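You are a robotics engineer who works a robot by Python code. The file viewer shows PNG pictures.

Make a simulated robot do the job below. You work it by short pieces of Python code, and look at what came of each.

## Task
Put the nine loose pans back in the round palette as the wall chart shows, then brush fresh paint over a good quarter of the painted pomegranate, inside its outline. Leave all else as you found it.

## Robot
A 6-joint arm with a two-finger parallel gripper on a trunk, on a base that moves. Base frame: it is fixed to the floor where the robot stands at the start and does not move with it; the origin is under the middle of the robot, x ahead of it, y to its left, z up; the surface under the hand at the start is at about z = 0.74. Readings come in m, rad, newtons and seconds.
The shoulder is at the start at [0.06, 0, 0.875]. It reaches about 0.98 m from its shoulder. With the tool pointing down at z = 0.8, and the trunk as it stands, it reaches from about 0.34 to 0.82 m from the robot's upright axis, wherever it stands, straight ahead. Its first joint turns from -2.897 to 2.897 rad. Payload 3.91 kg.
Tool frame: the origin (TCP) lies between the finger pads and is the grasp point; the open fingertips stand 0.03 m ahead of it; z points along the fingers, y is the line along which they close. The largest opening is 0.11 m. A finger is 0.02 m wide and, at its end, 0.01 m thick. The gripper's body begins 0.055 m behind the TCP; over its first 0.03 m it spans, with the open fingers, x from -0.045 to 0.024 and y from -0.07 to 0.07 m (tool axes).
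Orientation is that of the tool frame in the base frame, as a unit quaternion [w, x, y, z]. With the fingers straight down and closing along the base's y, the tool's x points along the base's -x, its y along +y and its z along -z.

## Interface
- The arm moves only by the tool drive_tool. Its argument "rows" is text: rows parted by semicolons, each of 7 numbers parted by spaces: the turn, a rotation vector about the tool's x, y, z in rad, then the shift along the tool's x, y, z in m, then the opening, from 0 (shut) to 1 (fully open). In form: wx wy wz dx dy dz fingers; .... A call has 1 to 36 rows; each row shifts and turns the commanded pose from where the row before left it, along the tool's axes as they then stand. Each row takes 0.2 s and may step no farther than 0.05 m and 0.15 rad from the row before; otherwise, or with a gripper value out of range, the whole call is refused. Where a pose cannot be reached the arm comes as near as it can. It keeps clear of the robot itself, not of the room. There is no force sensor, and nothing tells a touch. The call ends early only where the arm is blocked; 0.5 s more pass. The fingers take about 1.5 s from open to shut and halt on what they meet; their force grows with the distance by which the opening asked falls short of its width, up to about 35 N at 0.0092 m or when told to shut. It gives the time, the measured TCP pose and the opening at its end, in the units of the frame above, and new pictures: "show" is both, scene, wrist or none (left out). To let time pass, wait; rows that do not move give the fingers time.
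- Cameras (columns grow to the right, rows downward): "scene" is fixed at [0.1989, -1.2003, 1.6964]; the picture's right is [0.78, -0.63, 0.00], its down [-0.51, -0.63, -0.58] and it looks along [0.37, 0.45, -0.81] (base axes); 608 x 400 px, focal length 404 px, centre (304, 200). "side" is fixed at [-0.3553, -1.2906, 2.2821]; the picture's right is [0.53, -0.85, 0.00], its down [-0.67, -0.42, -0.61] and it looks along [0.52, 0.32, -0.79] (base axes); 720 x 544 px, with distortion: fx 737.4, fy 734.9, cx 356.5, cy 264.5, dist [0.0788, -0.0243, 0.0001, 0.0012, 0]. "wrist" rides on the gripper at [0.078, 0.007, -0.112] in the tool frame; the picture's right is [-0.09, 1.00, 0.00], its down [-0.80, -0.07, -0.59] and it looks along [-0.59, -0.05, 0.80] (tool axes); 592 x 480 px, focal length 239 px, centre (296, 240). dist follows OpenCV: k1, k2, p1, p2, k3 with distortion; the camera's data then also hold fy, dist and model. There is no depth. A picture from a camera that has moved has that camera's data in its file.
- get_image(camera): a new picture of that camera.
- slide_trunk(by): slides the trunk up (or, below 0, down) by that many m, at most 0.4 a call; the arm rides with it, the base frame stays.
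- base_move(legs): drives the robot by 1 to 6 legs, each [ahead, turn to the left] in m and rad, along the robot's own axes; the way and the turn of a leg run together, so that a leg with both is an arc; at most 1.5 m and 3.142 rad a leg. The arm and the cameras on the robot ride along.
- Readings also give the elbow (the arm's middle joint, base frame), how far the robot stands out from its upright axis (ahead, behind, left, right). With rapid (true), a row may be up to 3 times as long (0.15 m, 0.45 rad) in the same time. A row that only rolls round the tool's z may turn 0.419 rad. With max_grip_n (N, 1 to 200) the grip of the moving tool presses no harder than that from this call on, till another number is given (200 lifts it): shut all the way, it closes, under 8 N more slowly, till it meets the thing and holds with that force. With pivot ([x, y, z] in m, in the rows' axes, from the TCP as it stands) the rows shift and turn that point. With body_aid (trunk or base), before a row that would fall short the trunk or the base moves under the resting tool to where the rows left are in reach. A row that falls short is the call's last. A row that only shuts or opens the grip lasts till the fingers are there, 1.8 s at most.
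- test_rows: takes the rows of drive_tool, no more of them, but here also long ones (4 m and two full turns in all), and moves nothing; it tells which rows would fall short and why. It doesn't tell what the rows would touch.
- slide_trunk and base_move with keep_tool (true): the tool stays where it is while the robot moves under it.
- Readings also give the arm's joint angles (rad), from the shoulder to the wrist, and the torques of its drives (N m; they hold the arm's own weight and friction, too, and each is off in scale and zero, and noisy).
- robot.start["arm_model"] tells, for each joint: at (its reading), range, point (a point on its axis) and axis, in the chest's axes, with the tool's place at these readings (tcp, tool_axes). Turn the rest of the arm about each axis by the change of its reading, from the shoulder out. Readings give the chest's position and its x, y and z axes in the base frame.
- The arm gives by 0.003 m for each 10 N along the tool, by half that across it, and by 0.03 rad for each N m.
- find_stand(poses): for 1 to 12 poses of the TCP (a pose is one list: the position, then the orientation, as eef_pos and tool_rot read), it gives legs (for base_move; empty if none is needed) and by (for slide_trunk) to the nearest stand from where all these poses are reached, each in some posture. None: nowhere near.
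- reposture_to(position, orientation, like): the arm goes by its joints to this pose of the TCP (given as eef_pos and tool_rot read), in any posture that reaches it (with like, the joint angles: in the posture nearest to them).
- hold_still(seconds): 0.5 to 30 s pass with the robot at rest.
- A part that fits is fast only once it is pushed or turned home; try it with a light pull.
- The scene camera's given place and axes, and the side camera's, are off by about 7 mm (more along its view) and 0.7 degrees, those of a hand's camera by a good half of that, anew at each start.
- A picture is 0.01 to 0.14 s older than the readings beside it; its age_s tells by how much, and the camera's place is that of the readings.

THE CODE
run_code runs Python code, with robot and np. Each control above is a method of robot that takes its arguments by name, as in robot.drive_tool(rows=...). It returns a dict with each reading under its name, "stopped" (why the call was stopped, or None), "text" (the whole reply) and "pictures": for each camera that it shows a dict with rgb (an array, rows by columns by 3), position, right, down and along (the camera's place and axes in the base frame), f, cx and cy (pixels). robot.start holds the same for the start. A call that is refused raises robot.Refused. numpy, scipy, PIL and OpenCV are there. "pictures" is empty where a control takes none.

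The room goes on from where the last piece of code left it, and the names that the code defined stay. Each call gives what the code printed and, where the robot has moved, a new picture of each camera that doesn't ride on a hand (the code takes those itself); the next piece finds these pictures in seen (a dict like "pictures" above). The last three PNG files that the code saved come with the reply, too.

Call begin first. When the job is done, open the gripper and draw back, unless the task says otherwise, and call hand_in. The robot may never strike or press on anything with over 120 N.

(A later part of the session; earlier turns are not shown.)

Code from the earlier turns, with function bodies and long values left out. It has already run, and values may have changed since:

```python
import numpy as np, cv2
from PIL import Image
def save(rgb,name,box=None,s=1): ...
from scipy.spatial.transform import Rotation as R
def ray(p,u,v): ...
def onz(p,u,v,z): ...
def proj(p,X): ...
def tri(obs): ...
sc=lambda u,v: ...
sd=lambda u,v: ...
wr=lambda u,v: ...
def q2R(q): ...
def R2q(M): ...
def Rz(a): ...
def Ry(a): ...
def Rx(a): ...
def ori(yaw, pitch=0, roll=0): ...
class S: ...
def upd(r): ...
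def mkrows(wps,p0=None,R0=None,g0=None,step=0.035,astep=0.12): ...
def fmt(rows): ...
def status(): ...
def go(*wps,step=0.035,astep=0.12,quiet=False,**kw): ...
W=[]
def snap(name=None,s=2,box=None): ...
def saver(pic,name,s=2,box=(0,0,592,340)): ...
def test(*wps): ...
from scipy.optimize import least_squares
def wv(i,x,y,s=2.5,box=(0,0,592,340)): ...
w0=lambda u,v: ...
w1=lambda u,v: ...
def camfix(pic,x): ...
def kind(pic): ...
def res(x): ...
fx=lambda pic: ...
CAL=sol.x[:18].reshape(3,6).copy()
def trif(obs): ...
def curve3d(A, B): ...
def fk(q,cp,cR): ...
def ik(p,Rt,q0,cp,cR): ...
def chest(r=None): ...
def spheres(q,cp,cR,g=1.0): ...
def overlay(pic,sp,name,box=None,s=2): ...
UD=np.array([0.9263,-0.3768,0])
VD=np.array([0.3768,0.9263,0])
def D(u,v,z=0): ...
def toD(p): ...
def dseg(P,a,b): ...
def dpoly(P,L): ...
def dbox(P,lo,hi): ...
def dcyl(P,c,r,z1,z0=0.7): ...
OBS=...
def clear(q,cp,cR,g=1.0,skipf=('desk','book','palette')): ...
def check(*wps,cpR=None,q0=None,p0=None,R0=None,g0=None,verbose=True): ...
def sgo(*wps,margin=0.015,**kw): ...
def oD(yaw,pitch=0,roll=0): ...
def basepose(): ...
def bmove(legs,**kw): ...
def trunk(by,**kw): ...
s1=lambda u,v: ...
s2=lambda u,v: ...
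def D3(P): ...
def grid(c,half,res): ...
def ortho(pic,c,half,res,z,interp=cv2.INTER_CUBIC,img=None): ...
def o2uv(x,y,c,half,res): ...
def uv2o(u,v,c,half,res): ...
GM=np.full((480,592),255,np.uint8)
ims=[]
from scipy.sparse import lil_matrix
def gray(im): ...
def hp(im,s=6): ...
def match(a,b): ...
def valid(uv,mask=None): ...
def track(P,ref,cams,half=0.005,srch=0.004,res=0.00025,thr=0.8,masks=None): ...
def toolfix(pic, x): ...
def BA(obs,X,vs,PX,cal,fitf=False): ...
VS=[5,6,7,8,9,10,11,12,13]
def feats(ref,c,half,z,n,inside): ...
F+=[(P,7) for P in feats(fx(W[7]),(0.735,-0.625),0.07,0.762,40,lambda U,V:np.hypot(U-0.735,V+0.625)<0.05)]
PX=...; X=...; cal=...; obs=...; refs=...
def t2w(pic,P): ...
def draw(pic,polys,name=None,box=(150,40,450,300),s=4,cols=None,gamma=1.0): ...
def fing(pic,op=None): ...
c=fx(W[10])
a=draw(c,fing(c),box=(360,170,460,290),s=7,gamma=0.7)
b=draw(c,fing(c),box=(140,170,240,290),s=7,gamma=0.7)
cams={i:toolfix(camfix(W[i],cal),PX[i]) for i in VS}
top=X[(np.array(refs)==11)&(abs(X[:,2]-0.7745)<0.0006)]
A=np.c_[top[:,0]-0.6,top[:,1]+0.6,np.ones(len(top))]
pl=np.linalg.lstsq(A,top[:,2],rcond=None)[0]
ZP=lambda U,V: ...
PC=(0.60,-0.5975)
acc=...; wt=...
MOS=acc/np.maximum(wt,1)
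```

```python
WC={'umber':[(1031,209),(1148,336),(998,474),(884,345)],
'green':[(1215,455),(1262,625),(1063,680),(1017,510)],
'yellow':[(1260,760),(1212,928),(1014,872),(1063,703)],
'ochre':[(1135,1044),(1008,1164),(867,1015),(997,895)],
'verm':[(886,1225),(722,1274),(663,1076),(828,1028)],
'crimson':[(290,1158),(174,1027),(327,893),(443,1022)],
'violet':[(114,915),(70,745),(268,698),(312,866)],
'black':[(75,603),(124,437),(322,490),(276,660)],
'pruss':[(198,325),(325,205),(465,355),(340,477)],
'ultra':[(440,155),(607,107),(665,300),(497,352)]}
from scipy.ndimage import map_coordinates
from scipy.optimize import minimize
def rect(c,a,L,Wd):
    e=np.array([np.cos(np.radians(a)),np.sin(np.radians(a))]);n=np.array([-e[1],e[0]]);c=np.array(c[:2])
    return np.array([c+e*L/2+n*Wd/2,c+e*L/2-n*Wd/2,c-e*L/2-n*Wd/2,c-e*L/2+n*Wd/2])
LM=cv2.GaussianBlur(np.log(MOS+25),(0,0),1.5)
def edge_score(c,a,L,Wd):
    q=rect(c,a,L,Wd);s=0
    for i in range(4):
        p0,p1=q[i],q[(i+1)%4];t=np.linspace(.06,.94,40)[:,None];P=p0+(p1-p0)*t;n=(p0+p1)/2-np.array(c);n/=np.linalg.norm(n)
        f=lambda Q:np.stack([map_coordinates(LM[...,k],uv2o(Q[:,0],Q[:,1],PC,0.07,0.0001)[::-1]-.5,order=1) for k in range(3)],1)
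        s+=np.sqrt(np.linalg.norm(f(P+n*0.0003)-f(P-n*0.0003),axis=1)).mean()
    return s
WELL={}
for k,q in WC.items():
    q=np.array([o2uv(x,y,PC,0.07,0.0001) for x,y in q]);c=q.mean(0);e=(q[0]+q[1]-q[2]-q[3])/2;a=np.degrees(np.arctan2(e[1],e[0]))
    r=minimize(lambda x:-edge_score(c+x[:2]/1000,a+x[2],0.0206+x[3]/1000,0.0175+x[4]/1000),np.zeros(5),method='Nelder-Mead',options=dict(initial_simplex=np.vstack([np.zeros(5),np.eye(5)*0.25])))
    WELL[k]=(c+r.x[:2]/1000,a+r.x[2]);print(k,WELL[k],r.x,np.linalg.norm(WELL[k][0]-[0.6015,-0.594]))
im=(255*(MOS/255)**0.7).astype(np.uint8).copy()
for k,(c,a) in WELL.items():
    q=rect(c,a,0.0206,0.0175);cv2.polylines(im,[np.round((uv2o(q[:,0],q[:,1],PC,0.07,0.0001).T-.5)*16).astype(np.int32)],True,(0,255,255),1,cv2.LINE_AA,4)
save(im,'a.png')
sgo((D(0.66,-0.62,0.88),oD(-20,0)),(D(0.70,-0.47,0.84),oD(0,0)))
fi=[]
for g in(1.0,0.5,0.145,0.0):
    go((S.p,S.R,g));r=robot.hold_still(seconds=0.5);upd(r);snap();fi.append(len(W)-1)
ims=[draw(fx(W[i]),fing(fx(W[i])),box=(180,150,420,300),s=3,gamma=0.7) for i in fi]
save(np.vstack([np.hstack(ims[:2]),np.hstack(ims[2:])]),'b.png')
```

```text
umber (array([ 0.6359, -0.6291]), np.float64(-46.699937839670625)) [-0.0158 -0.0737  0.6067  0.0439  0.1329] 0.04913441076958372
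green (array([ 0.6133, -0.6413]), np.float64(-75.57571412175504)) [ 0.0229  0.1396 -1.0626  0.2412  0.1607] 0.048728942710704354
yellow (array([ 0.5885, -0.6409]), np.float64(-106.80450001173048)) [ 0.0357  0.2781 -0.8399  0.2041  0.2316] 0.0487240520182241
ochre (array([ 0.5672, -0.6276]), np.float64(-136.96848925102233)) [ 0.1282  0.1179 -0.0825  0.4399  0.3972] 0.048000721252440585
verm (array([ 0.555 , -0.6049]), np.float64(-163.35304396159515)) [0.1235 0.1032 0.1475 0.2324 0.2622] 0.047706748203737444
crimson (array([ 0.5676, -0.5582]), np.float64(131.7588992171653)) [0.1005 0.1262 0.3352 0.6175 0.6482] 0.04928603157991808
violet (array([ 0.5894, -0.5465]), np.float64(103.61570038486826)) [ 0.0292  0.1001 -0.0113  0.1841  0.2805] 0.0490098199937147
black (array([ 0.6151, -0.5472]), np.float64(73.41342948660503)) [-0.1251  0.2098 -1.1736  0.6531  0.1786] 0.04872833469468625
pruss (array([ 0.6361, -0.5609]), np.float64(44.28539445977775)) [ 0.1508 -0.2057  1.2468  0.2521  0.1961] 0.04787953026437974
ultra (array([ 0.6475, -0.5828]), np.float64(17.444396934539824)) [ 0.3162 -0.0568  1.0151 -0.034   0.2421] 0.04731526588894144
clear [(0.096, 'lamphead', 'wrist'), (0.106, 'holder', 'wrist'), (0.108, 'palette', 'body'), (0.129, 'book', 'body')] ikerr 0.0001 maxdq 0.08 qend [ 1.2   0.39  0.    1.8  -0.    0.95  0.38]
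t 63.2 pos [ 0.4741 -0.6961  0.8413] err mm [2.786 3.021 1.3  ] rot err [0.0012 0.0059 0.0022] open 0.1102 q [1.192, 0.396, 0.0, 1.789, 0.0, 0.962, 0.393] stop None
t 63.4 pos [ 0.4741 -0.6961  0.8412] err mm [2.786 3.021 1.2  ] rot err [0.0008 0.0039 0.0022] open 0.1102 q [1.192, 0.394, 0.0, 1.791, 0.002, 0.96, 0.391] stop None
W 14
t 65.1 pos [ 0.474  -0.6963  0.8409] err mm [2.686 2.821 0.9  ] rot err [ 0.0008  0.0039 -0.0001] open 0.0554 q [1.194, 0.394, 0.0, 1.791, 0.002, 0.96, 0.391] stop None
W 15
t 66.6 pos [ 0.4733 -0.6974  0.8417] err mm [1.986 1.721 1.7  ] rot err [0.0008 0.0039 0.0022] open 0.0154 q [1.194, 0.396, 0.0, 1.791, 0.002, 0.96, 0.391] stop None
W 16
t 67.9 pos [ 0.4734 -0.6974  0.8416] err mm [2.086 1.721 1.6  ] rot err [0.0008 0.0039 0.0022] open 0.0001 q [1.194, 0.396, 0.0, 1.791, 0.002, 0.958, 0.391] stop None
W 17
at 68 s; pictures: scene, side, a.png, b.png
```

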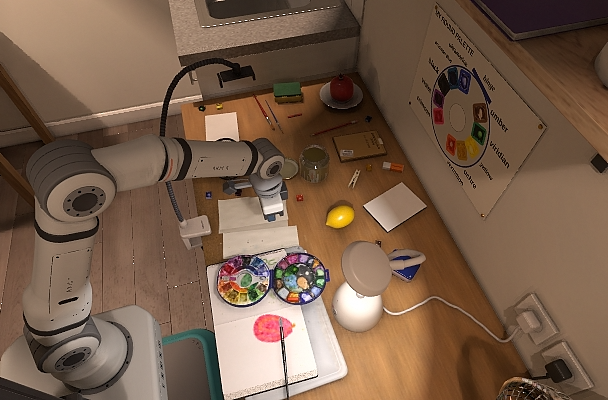

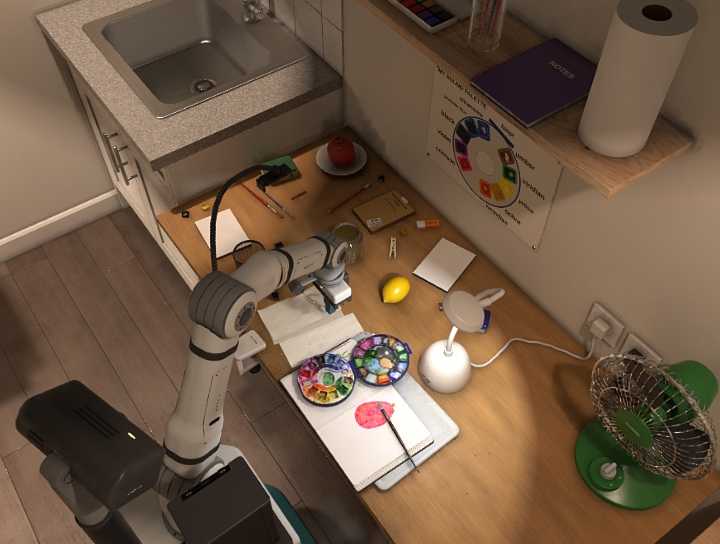

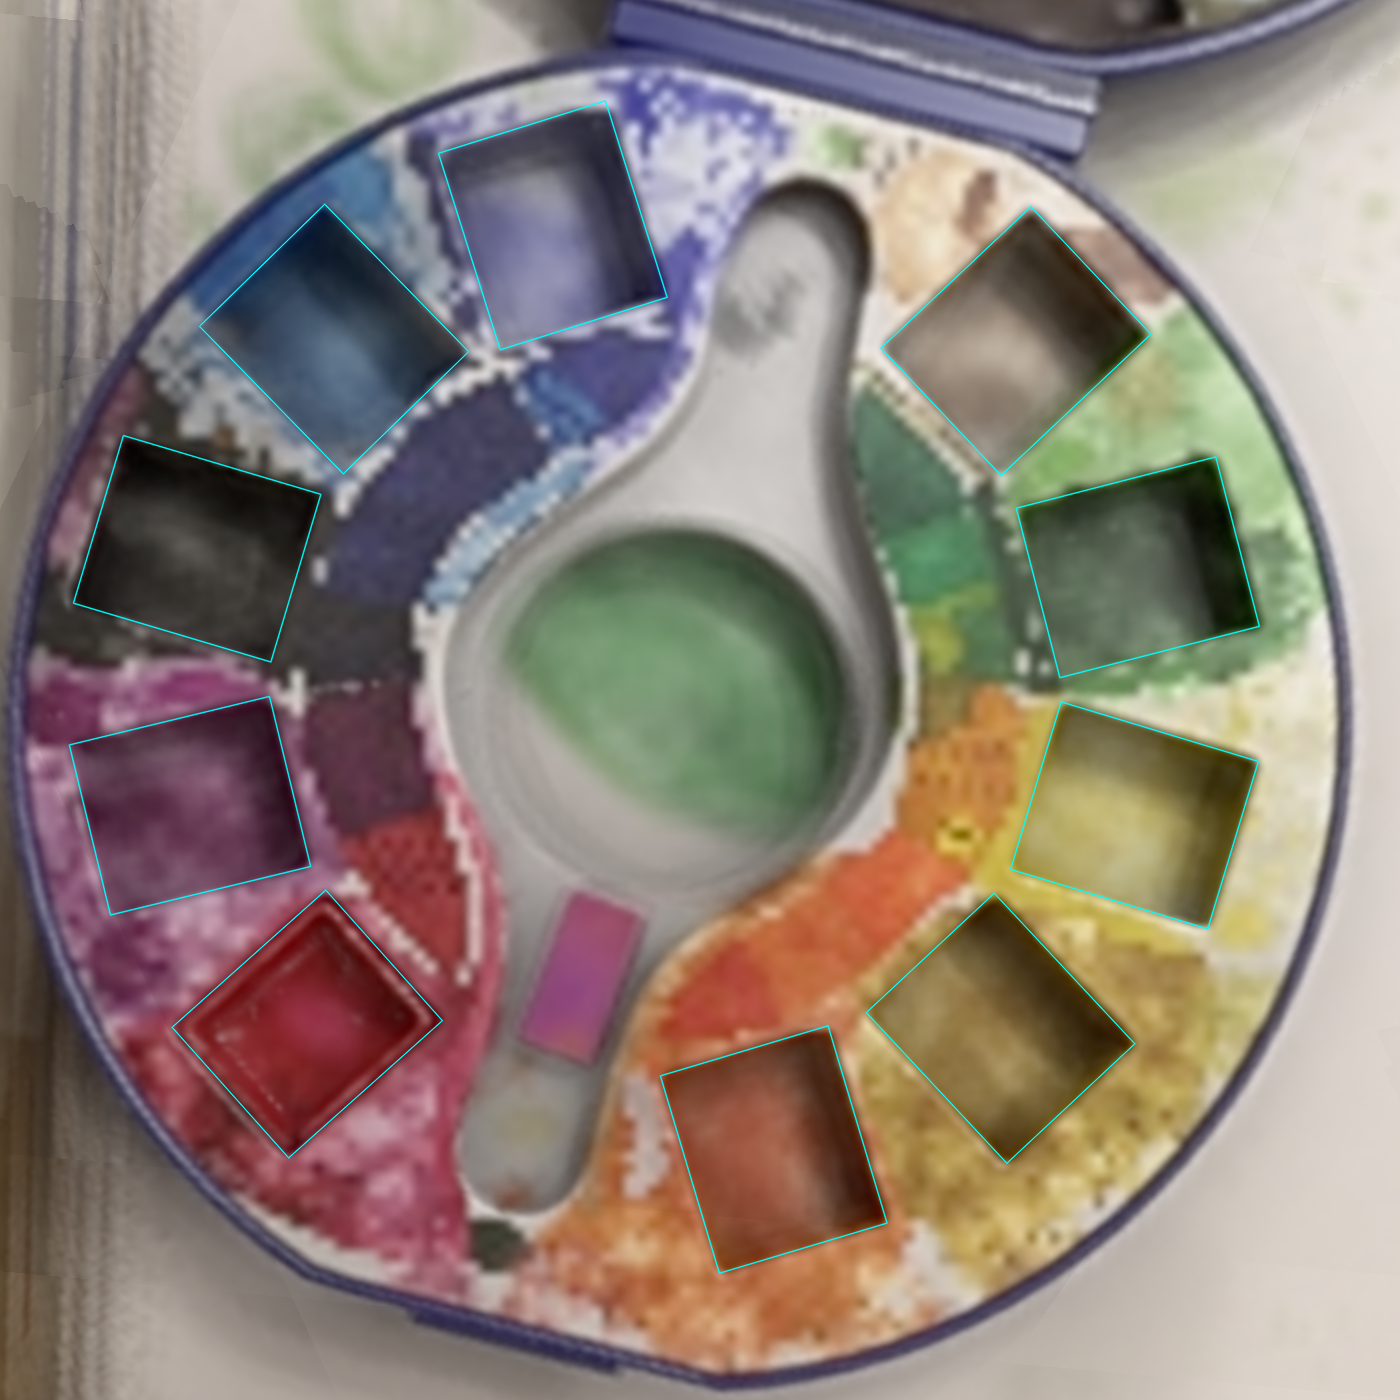

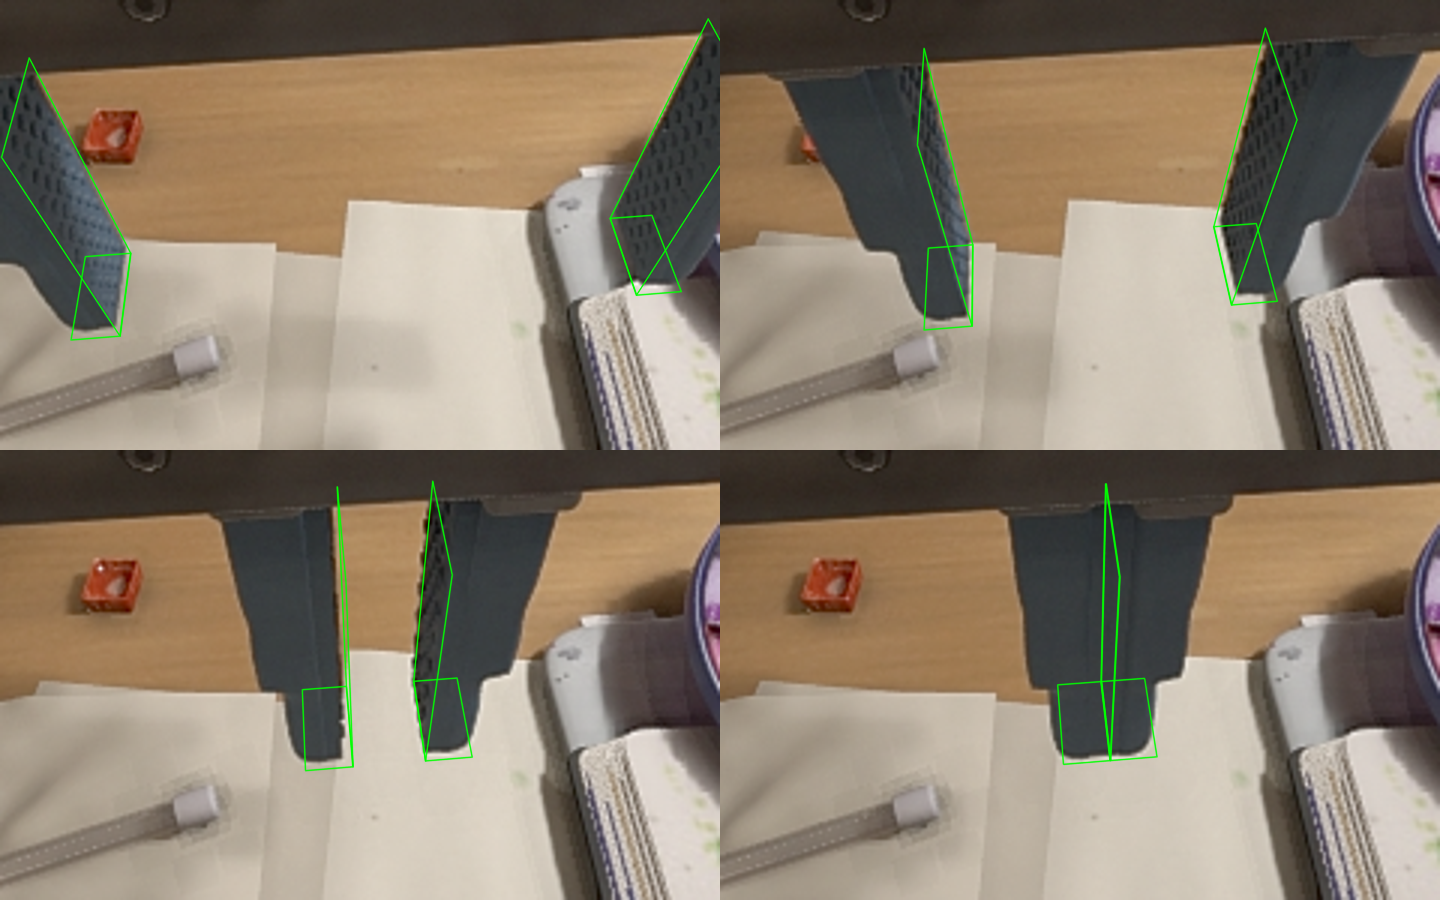

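```python
c=fx(W[10])
ob=[(460-575/7,290-510/7,(-.01,1)),(460-551/7,290-690/7,(.01,1)),(240-(878-700)/7,290-424/7,(-.01,-1)),(240-(940-700)/7,290-593/7,(.01,-1))]
def f(x): return np.concatenate([proj(c,t2w(c,(x[0]+a*x[3],x[1]+s*0.0551,0.03+x[2])))[0]-[u,v] for u,v,(a,s) in ob])
s_=least_squares(f,[0,0,0,1],x_scale=[.001,.001,.001,.1]);print(s_.x,s_.fun)
# displacement of the finger's silhouette with opening gives its depth
for i in fi:
    g=W[i]['rgb'].astype(float);print(i,W[i]['open'])
a=draw(fx(W[17]),fing(fx(W[17])),box=(260,175,320,215),s=12,gamma=0.7);b=draw(fx(W[16]),fing(fx(W[16])),box=(255,175,335,215),s=12,gamma=0.7)
save(np.hstack([a,b]),'c.png')
sgo((D(0.80,-0.385,0.83),oD(0,0),0.6));snap();i1=len(W)-1
sgo((D(0.815,-0.38,0.795),oD(0,0),0.6),margin=0.01);snap();i2=len(W)-1
saver(W[i1],'a.png',5,(190,110,410,260));saver(W[i2],'b.png',5,(190,110,410,260))
```

```text
[ 0.0014  0.0001 -0.0036  0.926 ] [ 0.0081  0.192   0.0019 -0.0455 -0.2267 -0.1261  0.2017 -0.0211]
14 0.1102
15 0.0554
16 0.0154
17 0.0001
clear [(0.034, 'jar', 'finger'), (0.06, 'holder', 'wrist'), (0.062, 'lemon', 'finger'), (0.11, 'palette', 'body')] ikerr 0.0000 maxdq 0.08 qend [ 1.14  0.69  0.    1.32 -0.    1.13  0.45]
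t 69.7 pos [ 0.5986 -0.654   0.83  ] err mm [ 2.628   4.0655 -0.    ] rot err [0.0004 0.002  0.0022] open 0.0664 q [1.127, 0.702, 0.0, 1.302, 0.0, 1.14, 0.457] stop None
W 18
clear [(0.014, 'jar', 'body'), (0.047, 'lemon', 'finger'), (0.075, 'holder', 'wrist'), (0.105, 'desk', 'body')] ikerr 0.0000 maxdq 0.04 qend [ 1.14  0.77  0.    1.28 -0.    1.09  0.45]
t 70.5 pos [ 0.6136 -0.6567  0.7974] err mm [1.8495 2.386  2.4   ] rot err [ 0.002  -0.0004 -0.0001] open 0.0664 q [1.134, 0.773, 0.0, 1.269, 0.002, 1.1, 0.45] stop None
W 19
at 70 s; pictures: scene, side, c.png, a.png, b.png
```

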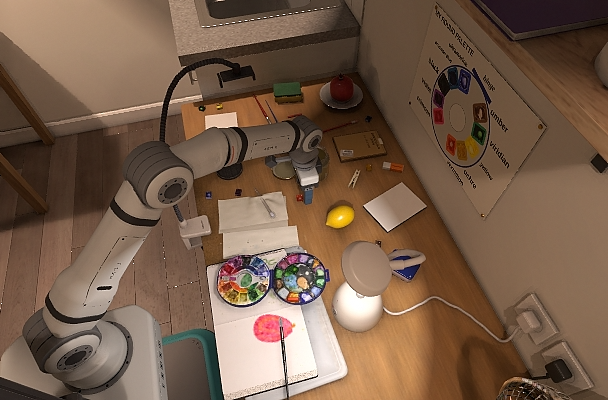

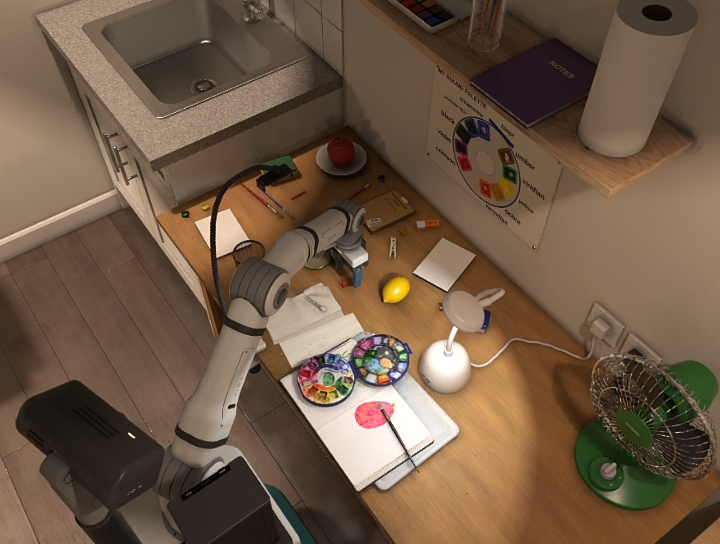

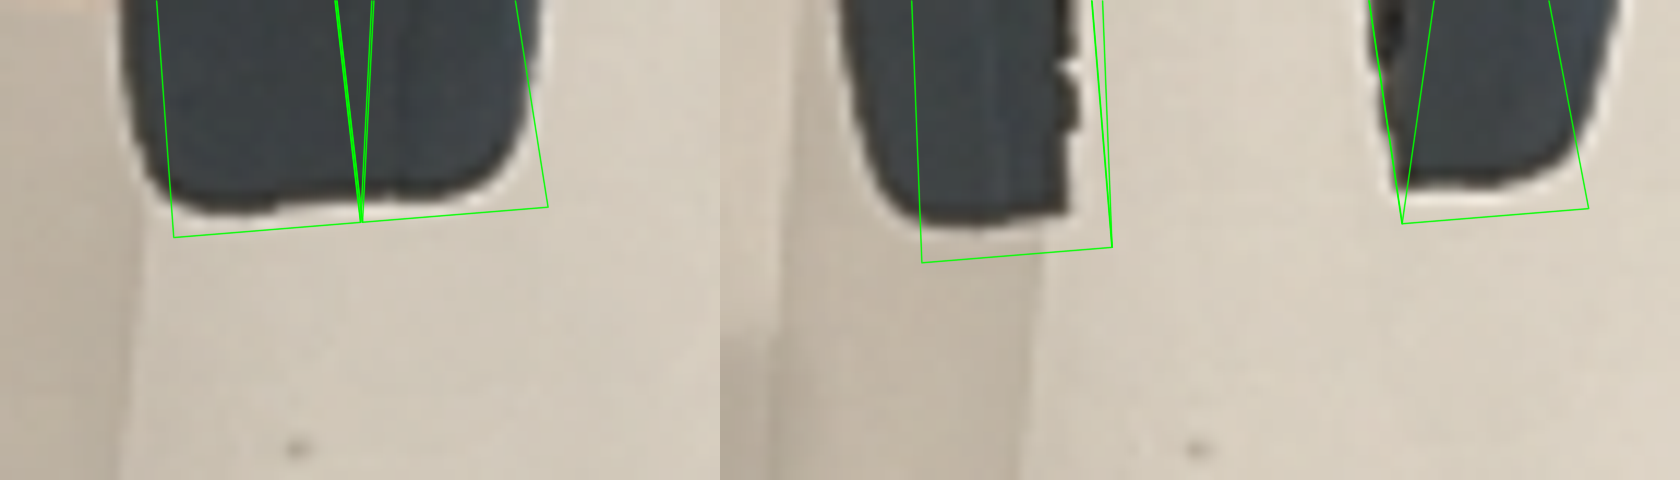

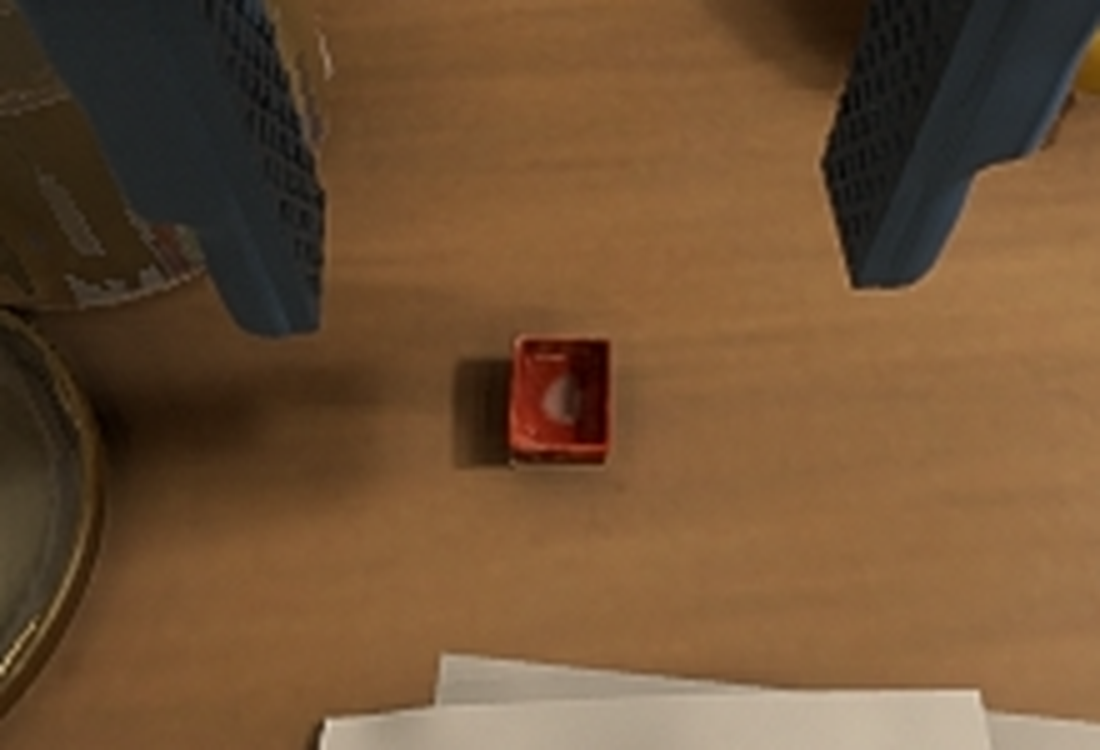

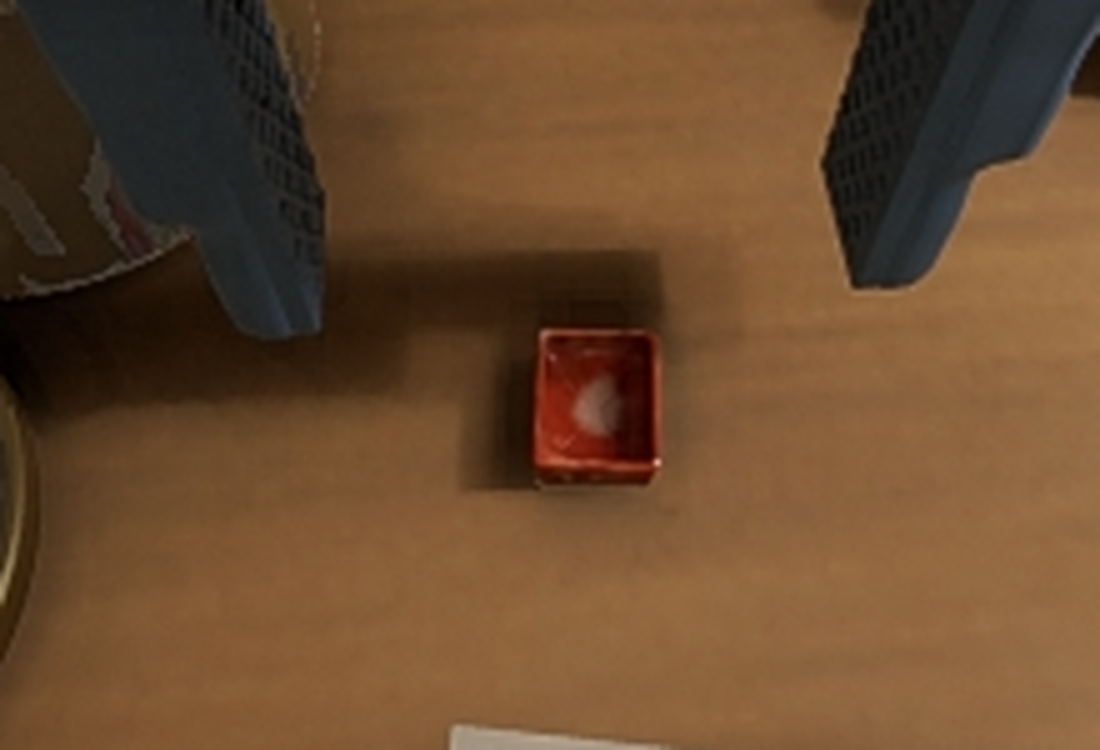

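```python
ob2=[(10,460-551/7,290-690/7,1),(10,240-240/7,290-593/7,-1),(16,335-(1068-720)/12,215-213/12,1),(16,335-(1400-720)/12,215-190/12,-1),(19,410-319/5,260-329/5,1),(19,410-853/5,260-288/5,-1)]
def f(x): return np.concatenate([proj(fx(W[i]),t2w(W[i],(0.01+x[0],x[1]+s*(W[i]['open']/2+x[3]),0.03+x[2])))[0]-[u,v] for i,u,v,s in ob2])
s_=least_squares(f,[0,0,0,0],x_scale=.001);print(s_.x,s_.fun)
B=(190,110,410,260)
c18=[(513,336),(612,339),(612,451),(510,447)];c19=[(539,328),(658,330),(661,467),(534,465)]
c16=[(87,562-450),(141,559-450),(138,599-450),(81,601-450)]
pts=[]
for a,b,c in zip(c18,c19,c16):
    X_,e=trif([wv(18,*a,5,B),wv(19,*b,5,B),wv(16,*c,3,(180,150,420,300))]);pts.append(toD(X_));print(toD(X_),e)
pts=np.array(pts);print([np.linalg.norm(pts[i]-pts[(i+1)%4]) for i in range(4)])
for a,b,c in [((513,467),(539,488),(84,612-450)),((606,469),(650,489),(135,610-450))]:
    X_,e=trif([wv(18,*a,5,B),wv(19,*b,5,B),wv(16,*c,3,(180,150,420,300))]);print('bottom',toD(X_),e)
def circ(c,r,z,n=40):
    t=np.linspace(0,2*np.pi,n);return D3(np.stack([c[0]+r*np.cos(t),c[1]+r*np.sin(t),z+0*t],1))
jar=[circ((0.8724,-0.2956),0.036,0.83),circ((0.8724,-0.2956),0.036,0.742)]
def ctr(c,P,h):
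    u,v=proj(c,P)[0];return (int(u-h),int(v-h),int(u+h),int(v+h))
ims=[draw(fx(W[i]),jar,box=ctr(fx(W[i]),D(0.8724,-0.2956,0.79),h),s=300/h,gamma=0.6) for i,h in[(2,30),(3,30),(5,50)]]
save(np.hstack(ims),'a.png')
```

```text
[-0.0014  0.0001 -0.0011  0.0009] [-0.0091  1.1628  0.9966  1.0745 -1.7936 -0.2323 -1.2396  0.0371  1.7397 -1.0988  0.3033 -0.8949]
[ 0.8122 -0.3707  0.7518] [0.0009, 0.0015, 0.0023]
[ 0.8124 -0.3883  0.7492] [0.0006, 0.0007, 0.0002]
[ 0.7947 -0.387   0.7456] [0.0012, 0.0006, 0.0014]
[ 0.7946 -0.3693  0.7489] [0.0006, 0.0008, 0.0008]
[np.float64(0.017811702980123068), np.float64(0.01815189927852852), np.float64(0.018044823898982168), np.float64(0.017886975007880345)]
bottom [ 0.7926 -0.3696  0.7452] [0.0006, 0.0009, 0.001]
bottom [ 0.7928 -0.3856  0.7421] [0.001, 0.0007, 0.0009]
at 70 s; pictures: a.png
```

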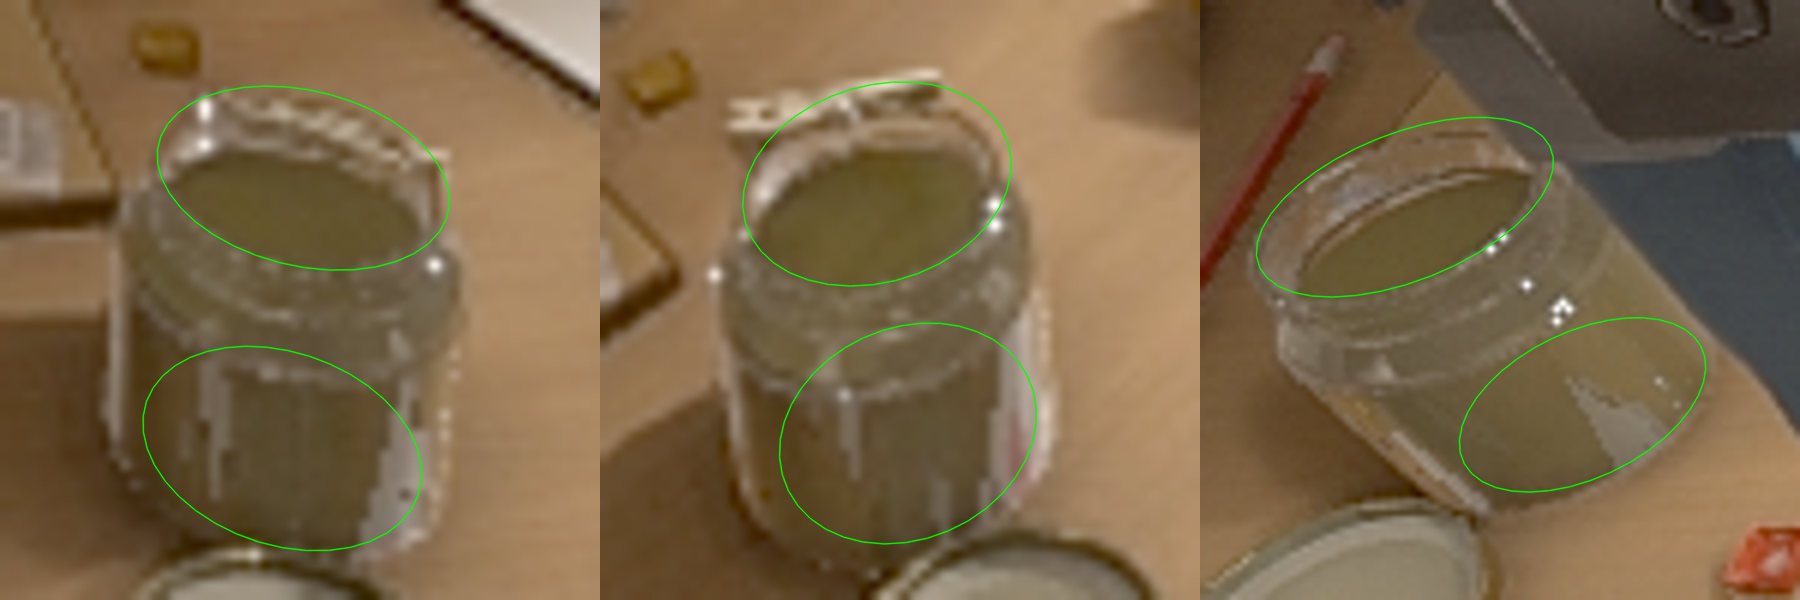

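```python
Ms=[];Ts=[]
for i in [0,14,15,16,17]:
    w_=W[i];M=np.array([w_['right'],w_['down'],w_['along']]).T;Ms.append(w_['tR'].T@M);Ts.append(w_['tR'].T@(w_['position']-w_['tp']))
print(np.array(Ts));print([R.from_matrix(m@Ms[0].T).as_rotvec() for m in Ms])
MR=R.from_matrix(np.array(Ms[1:])).mean().as_matrix();MT=np.mean(Ts[1:],0);print(MR,MT)
def retool(pic):
    M=np.array([pic['right'],pic['down'],pic['along']]).T;U_,_,Vt=np.linalg.svd(M);M=U_@Vt
    tR=M@MR.T;tp=pic['position']-tR@MT;d=tp-pic['tp'];pic['tp']=tp;pic['tR']=tR;return d
for i,w_ in enumerate(W): print(i,retool(w_)*1000)
def snap(name=None,wait=0.5):
    if wait: upd(robot.hold_still(seconds=wait))
    pic=dict(robot.get_image(camera='wrist')['pictures']['wrist']);pic['tp']=S.mp.copy();pic['open']=S.last['opening'];retool(pic);W.append(pic)
    if name: saver(pic,name,2.5)
    return pic
s_=least_squares(f,[0,0,0,0],x_scale=.001);print(s_.x,s_.fun)
snap()
ims=[ortho(fx(W[i]),(0.803,-0.379),0.02,0.0001,0.751)[0] for i in (16,18,19,20)]
save(255*(np.hstack(ims)/255)**0.7,'a.png')
```

```text
[[ 0.0773  0.007  -0.1131]
 [ 0.0773  0.0067 -0.112 ]
 [ 0.0772  0.0068 -0.112 ]
 [ 0.077   0.0081 -0.111 ]
 [ 0.0783  0.0081 -0.1122]]
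[array([-0., -0., -0.]), array([-0.001 , -0.002 ,  0.0003]), array([-0.001 , -0.0021,  0.0026]), array([-0.001 , -0.002 ,  0.0026]), array([-0.0031, -0.0019,  0.0017])]
[[-0.0896 -0.8009 -0.5921]
 [ 0.996  -0.0721 -0.0531]
 [-0.0001 -0.5945  0.8041]] [ 0.0775  0.0075 -0.1118]
0 [-0.0369 -0.49    1.1072]
1 [-0.1129  0.8294  1.2867]
2 [-0.6437 -2.0316  0.3765]
3 [-0.8703 -0.2241 -2.3521]
4 [-1.5889  0.2166 -1.0216]
5 [-1.8862  0.5693 -0.4512]
6 [-1.9205  0.5191 -0.0468]
7 [ 0.6471 -1.562  -0.78  ]
8 [-1.4518 -2.2708  0.2255]
9 [ 0.3569 -1.0261 -2.0759]
10 [ 0.4329 -0.8986 -0.1318]
11 [-1.8513 -1.4571 -0.0654]
12 [-1.107   0.3159  0.0843]
13 [ 1.7575 -0.6931  0.2139]
14 [-0.0784 -0.6697  0.2052]
15 [-0.0771 -0.7706  0.2063]
16 [ 0.6203  0.3245 -0.7937]
17 [-0.4665  1.1161  0.3823]
18 [-1.0475 -1.7438  0.032 ]
19 [ 0.7489 -1.4864 -1.6653]
[-0.0017  0.0004 -0.0009  0.0011] [ 0.2033 -0.2385  0.3879 -0.0515 -0.2202  0.0025 -0.0754  0.2897 -0.0244 -0.1822 -0.2702  0.1896]
at 71 s; pictures: scene, side, a.png
```

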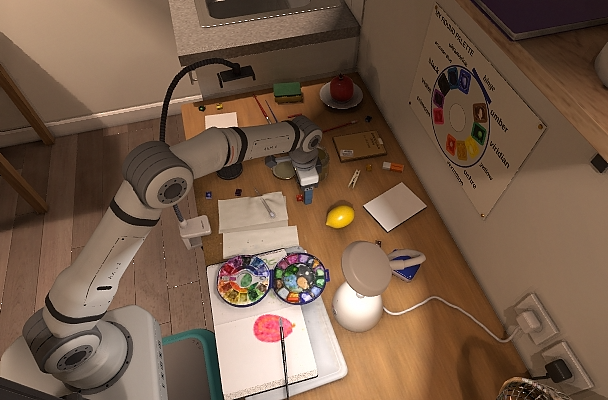

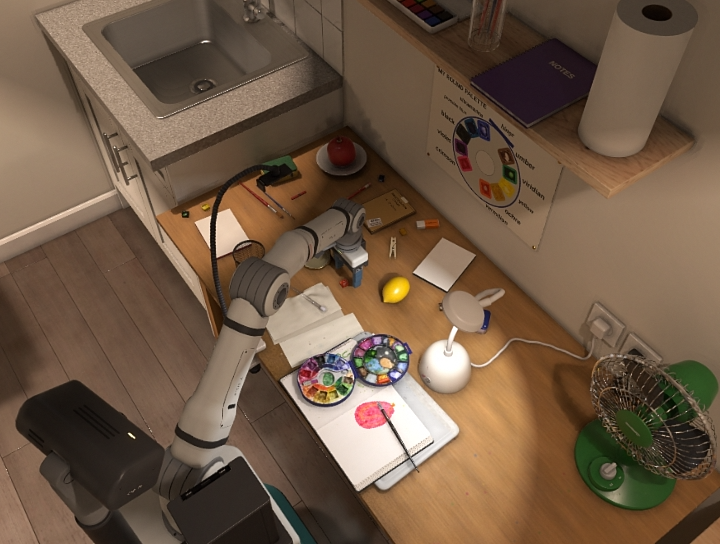

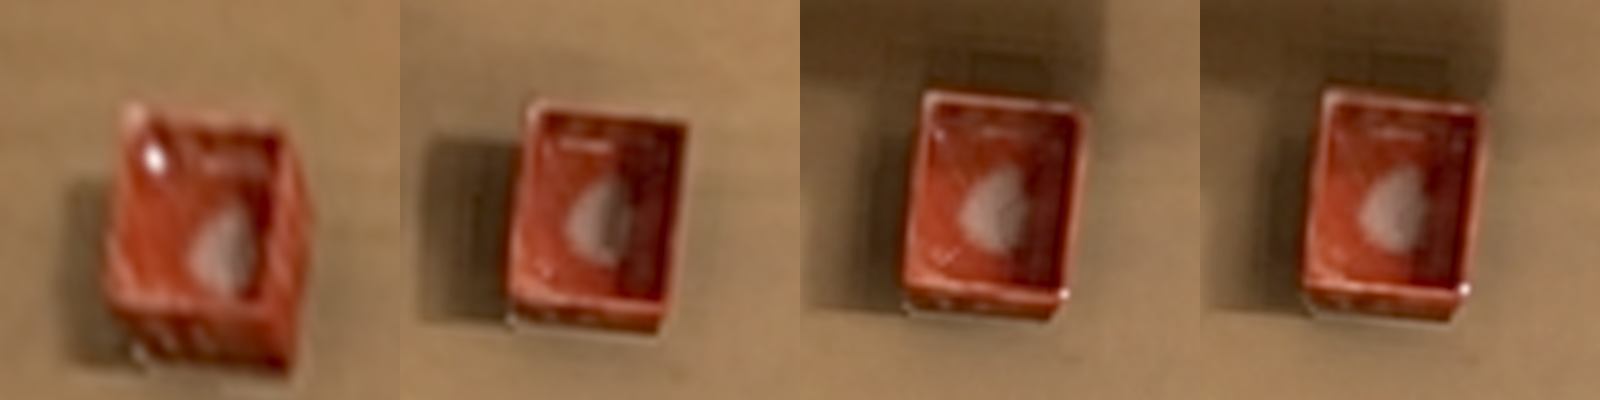

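```python
OBS['jar']=lambda P:np.minimum(dcyl(P,(0.871,-0.296),0.044,0.812),dcyl(P,(0.871,-0.296),0.036,0.829))
def rel(d,g=None,**kw): return go((S.p+np.array(d),S.R,g),quiet=True,**kw)
sgo((D(0.80,-0.425,0.80),oD(0,0),0.6),margin=0.01)
go((S.p,S.R,0.0),quiet=True,max_grip_n=12)
sgo((D(0.80,-0.425,0.779),oD(0,0)),margin=0.01)
ti=[]
for k in range(11):
    pic=snap();ti.append(len(W)-1)
    print(round(S.p[2],4),'read',S.mp[2],'cam',round(pic['tp'][2],4),S.last['joint torques'])
    if pic['tp'][2]-S.p[2]>0.0025 and S.mp[2]-S.p[2]>0.0025: break
    if k<10: rel((0,0,-0.001))
rel((0,0,0.02))
# image motion of the desk between the steps
c0=fx(W[ti[0]])
for i in ti:
    c=dict(c0);c['rgb']=W[i]['rgb'];o=[]
    for P in[(0.795,-0.379,0.75)]:
        a,_=ortho(c0,P,0.012,0.0001,P[2]);b,_=ortho(c,P,0.02,0.0001,P[2]);o.append(np.round(match(hp(a,20),hp(b,20)),2))
    print(i,o)
```

```text
clear [(0.023, 'jar', 'body'), (0.035, 'lemon', 'finger'), (0.092, 'holder', 'fore'), (0.094, 'book', 'body')] ikerr 0.0000 maxdq 0.06 qend [ 1.19  0.68  0.    1.42 -0.    1.03  0.39]
t 71.7 pos [ 0.5823 -0.694   0.8023] err mm [1.4    1.1175 2.3   ] rot err [ 0.0032 -0.0047  0.0022] open 0.0664 q [1.192, 0.682, 0.0, 1.421, 0.003, 1.035, 0.393] stop None
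clear [(0.033, 'jar', 'body'), (0.041, 'lemon', 'body'), (0.074, 'book', 'body'), (0.084, 'palette', 'body')] ikerr 0.0001 maxdq 0.02 qend [ 1.19  0.71  0.    1.44 -0.    0.99  0.39]
t 77.1 pos [ 0.5831 -0.694   0.7796] err mm [2.2    1.1175 0.6   ] rot err [ 0.0016 -0.0023  0.0022] open 0.0002 q [1.19, 0.709, 0.0, 1.436, 0.002, 0.995, 0.393] stop None
0.779 read 0.7794 cam 0.7805 [-0.23, -24.93, 0.02, -7.34, 0.01, -0.04, 0.02]
0.778 read 0.7783 cam 0.7791 [0.33, -24.69, -0.28, -7.39, 0.08, -0.01, 0.03]
0.777 read 0.7762 cam 0.7783 [0.38, -24.13, 0.15, -7.66, 0.01, -0.05, 0.02]
0.776 read 0.7757 cam 0.7775 [-0.37, -24.48, 0.18, -7.34, 0.09, -0.07, 0.02]
0.775 read 0.7751 cam 0.7752 [-0.2, -24.68, 0.2, -7.43, -0.06, 0.01, 0.03]
0.774 read 0.7742 cam 0.7749 [0.17, -24.55, 0.26, -7.15, 0.01, -0.05, 0.04]
0.773 read 0.7743 cam 0.775 [-0.28, -24.41, -0.09, -7.37, 0.01, 0.0, 0.02]
0.772 read 0.7723 cam 0.7733 [0.3, -24.4, -0.44, -7.79, 0.02, 0.01, 0.04]
0.771 read 0.7718 cam 0.7708 [0.56, -25.19, -0.05, -7.25, -0.03, -0.02, 0.05]
0.77 read 0.7701 cam 0.7715 [-0.14, -24.87, 0.18, -7.79, -0.02, 0.04, 0.03]
0.769 read 0.7697 cam 0.7712 [0.07, -22.65, 0.1, -6.55, 0.08, 0.1, 0.08]
21 [array([ 0.01, -0.03,  0.98])]
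22 [array([-2.91, -4.91,  0.81])]
23 [array([ -2.38, -18.57,   0.78])]
24 [array([ -3.33, -20.42,   0.76])]
25 [array([ -7.2 , -27.2 ,   0.72])]
26 [array([ -9.39, -32.4 ,   0.66])]
27 [array([ -8.75, -32.37,   0.68])]
28 [array([-13.71, -43.46,   0.66])]
29 [array([-16.85, -46.04,   0.64])]
30 [array([-15.7 , -62.43,   0.57])]
31 [array([-16.76, -63.36,   0.54])]
at 88 s; pictures: scene, side
```

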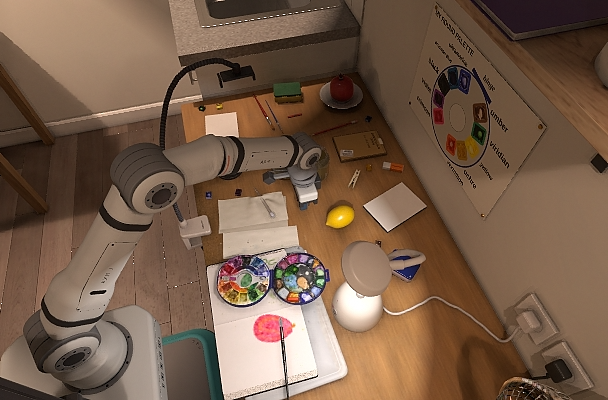

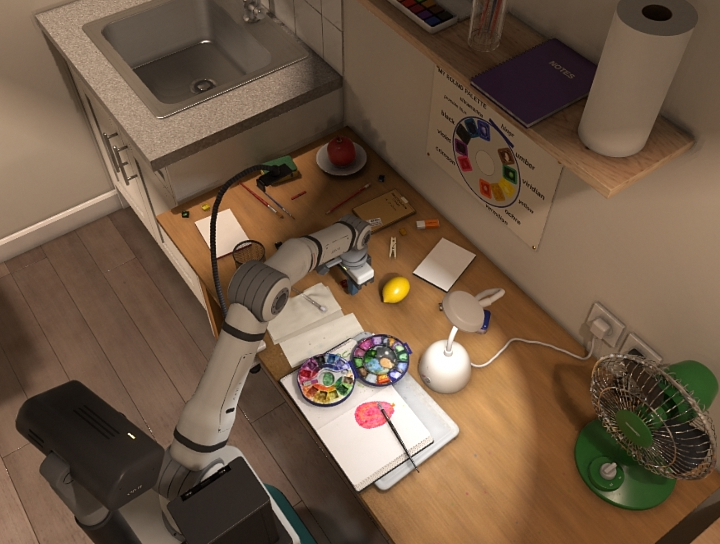

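```python
PL,PW,PH=0.0196,0.0164,0.0095
ZD=0.742;FT=np.array([-0.001,0.0004,0.029])
def panpoly(c,a,z,L=PL,Wd=PW):
    q=rect(c,a,L,Wd);return D3(np.c_[q,np.full(4,z)])
def sampler(pic,sig=0.5):
    L=cv2.GaussianBlur(np.log(pic['rgb'].astype(np.float32)+20),(0,0),sig)
    def f(uv): return np.stack([map_coordinates(L[...,k],[uv[:,1]-.5,uv[:,0]-.5],order=1,mode='nearest') for k in range(3)],1)
    return f
def polyscore(pic,f,P,edges=range(4),d=0.6):
    uv=proj(pic,P);s=0;t=np.linspace(.1,.9,16)[:,None]
    for i in edges:
        a,b=uv[i],uv[(i+1)%len(uv)];Q=a+(b-a)*t;n=np.array([-(b-a)[1],(b-a)[0]]);n/=np.linalg.norm(n)
        s+=np.sqrt(np.linalg.norm(f(Q+n*d)-f(Q-n*d),axis=1)).mean()
    return s
def fitpan(pic,c,a,z=ZD+PH,rng=0.002,arng=6):
    cam=fx(pic);f=sampler(pic)
    sc_=lambda x:-(polyscore(cam,f,panpoly(np.array(c)+x[:2]/1000,a+x[2]*2,z)))
    best=None
    G=[np.array([i,j,k]) for i in np.arange(-rng*1000,rng*1000+.1,.5) for j in np.arange(-rng*1000,rng*1000+.1,.5) for k in np.arange(-arng/2,arng/2+.1,1.5)]
    x0=min(G,key=sc_);r=minimize(sc_,x0,method='Nelder-Mead',options=dict(initial_simplex=x0+np.vstack([np.zeros(3),np.eye(3)*.3]),xatol=.02,fatol=1e-4))
    return np.array(c)+r.x[:2]/1000,a+r.x[2]*2
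def showpan(pic,c,a,name=None,z=ZD+PH,half=0.025,res=0.00007,gamma=0.6):
    cam=fx(pic);o,_=ortho(cam,c,half,res,z);o=(255*(o/255.)**gamma).astype(np.uint8)
    q=rect(c,a,PL,PW);cv2.polylines(o,[np.round((uv2o(q[:,0],q[:,1],c,half,res).T-.5)*16).astype(np.int32)],True,(0,255,255),1,cv2.LINE_AA,4)
    if name: save(o,name)
    return o
def tipD(pic): return toD(pic['tp']+pic['tR']@FT)
sgo((D(0.80,-0.425,0.80),oD(0,0),0.33),(D(0.801,-0.381,0.797),oD(-6,0)),margin=0.01)
pic=snap();pc,pa=fitpan(pic,(0.8034,-0.3786),-6);print(pc,pa,'tip',tipD(pic),'cmd',toD(S.p))
showpan(pic,pc,pa,'a.png');saver(pic,'b.png',2.5)
```

```text
clear [(0.021, 'jar', 'body'), (0.041, 'lemon', 'finger'), (0.081, 'holder', 'fore'), (0.094, 'book', 'body')] ikerr 0.0001 maxdq 0.06 qend [ 1.13  0.73  0.    1.34 -0.    1.07  0.56]
t 89.3 pos [ 0.5989 -0.6531  0.7982] err mm [0.4945 1.6371 1.2   ] rot err [-0.0044 -0.001  -0.0061] open 0.0361 q [1.124, 0.733, 0.0, 1.335, -0.002, 1.073, 0.571] stop None
[ 0.8014 -0.3778] -6.427612284877897 tip [ 0.8017 -0.3791  0.7699] cmd [ 0.801 -0.381  0.797]
at 90 s; pictures: scene, side, a.png, b.png
```

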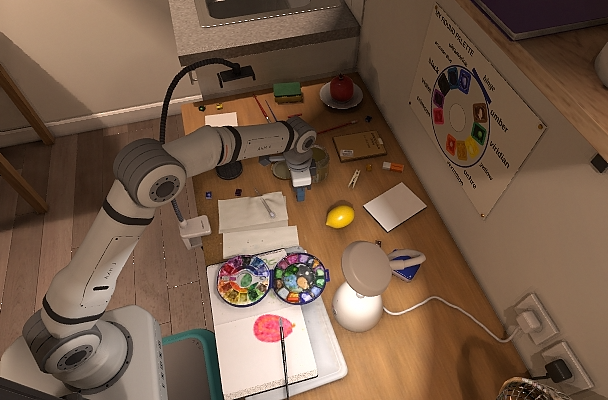

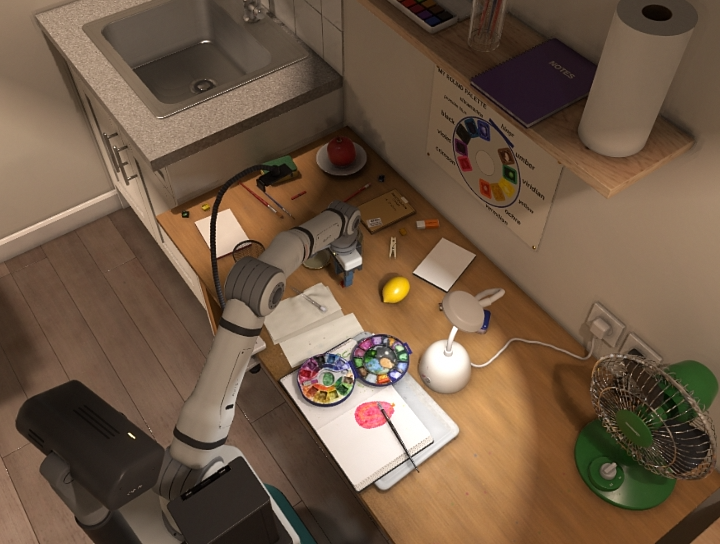

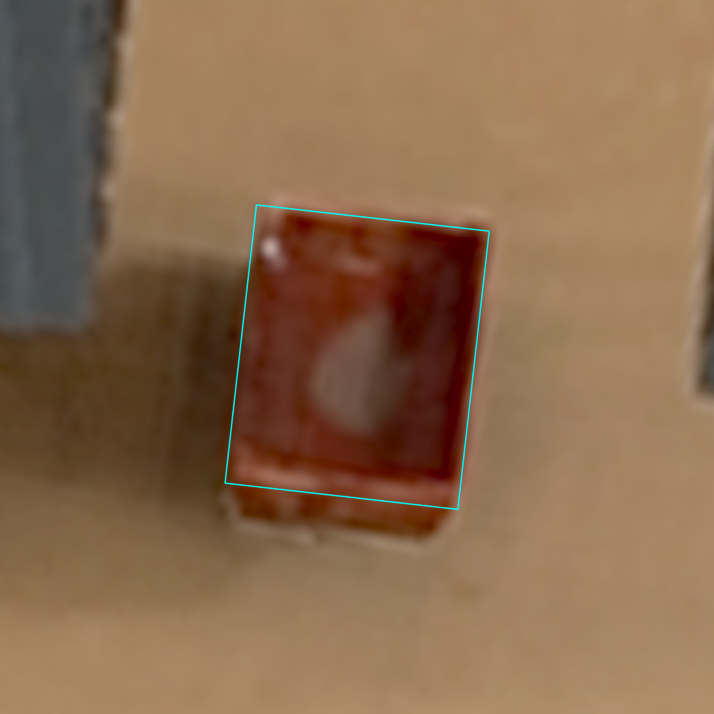

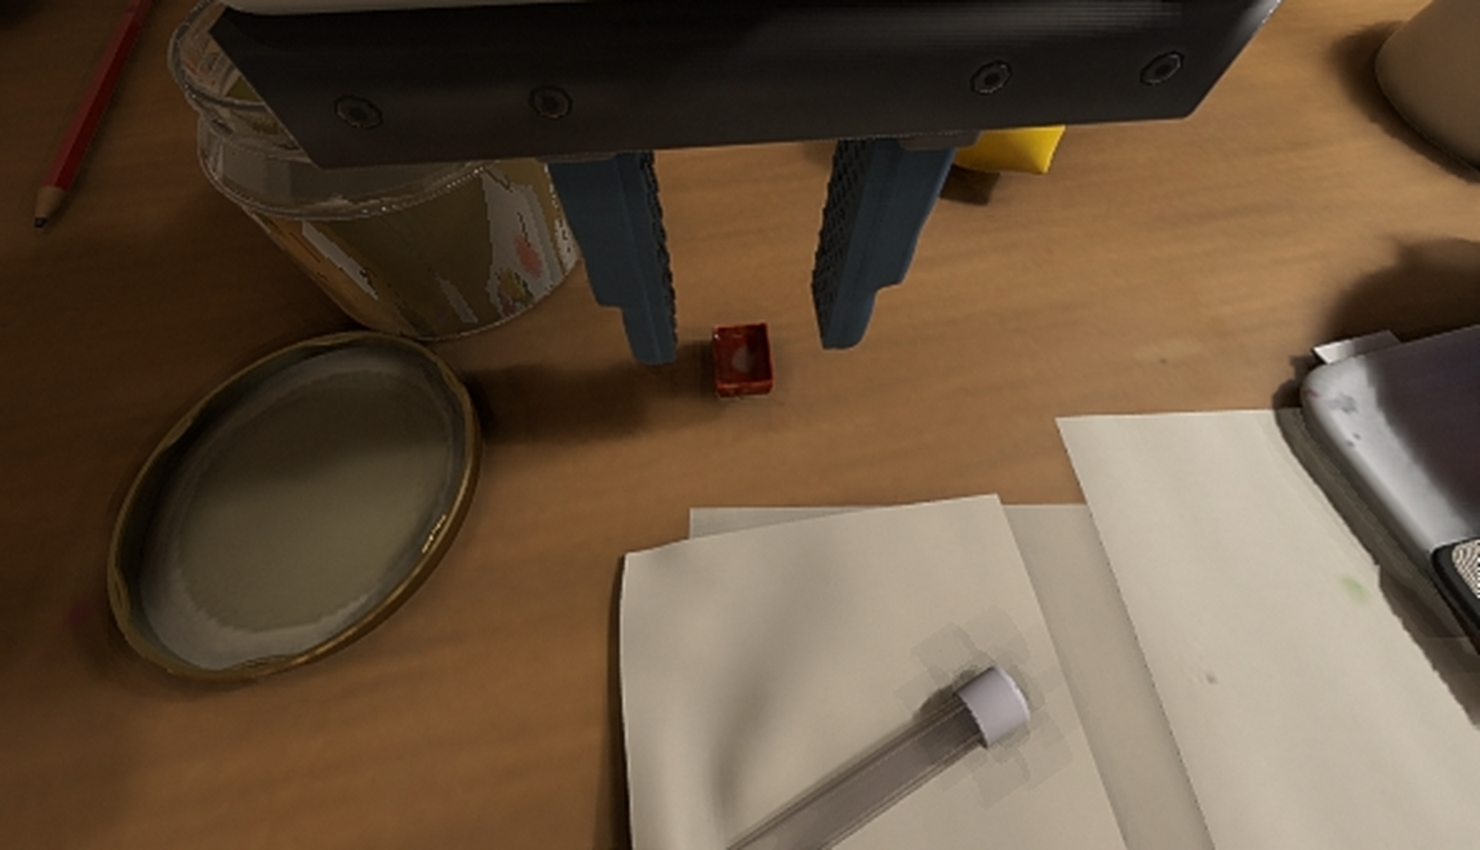

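```python
tgt=D(0.8015,-0.380,0.7746)
sgo((tgt,oD(-6.4,0)),margin=0.002,step=0.01)
pic=snap();i_pre=len(W)-1;print('tip',tipD(pic))
r=go((S.p,S.R,0.0),max_grip_n=14);pic=snap();i_gr=len(W)-1;print('tip',tipD(pic),S.last['opening'])
rel((0,0,0.03),step=0.01);pic=snap();i_up=len(W)-1;print(S.last['opening'])
BX=(255,160,325,240)
save(np.hstack([draw(fx(W[i]),[],box=BX,s=7,gamma=0.6) for i in(i_pre,i_gr,i_up)]),'a.png')
```

```text
clear [(0.0, 'jar', 'body'), (0.052, 'lemon', 'body'), (0.085, 'desk', 'body'), (0.086, 'holder', 'fore')] ikerr 0.0001 maxdq 0.03 qend [1.13 0.76 0.   1.36 0.   1.03 0.57]
Traceback (most recent call last):
  File "code25", line 3, in <module>
    sgo((tgt,oD(-6.4,0)),margin=0.002,step=0.01)
    ~~~^^^^^^^^^^^^^^^^^^^^^^^^^^^^^^^^^^^^^^^^^
  File "code8", line 48, in sgo
    if d<margin or e>0.002 or dq>0.45: raise RuntimeError('unsafe')
                                       ^^^^^^^^^^^^^^^^^^^^^^^^^^^^
RuntimeError: unsafe
at 90 s; pictures: none, as the robot has not moved
```

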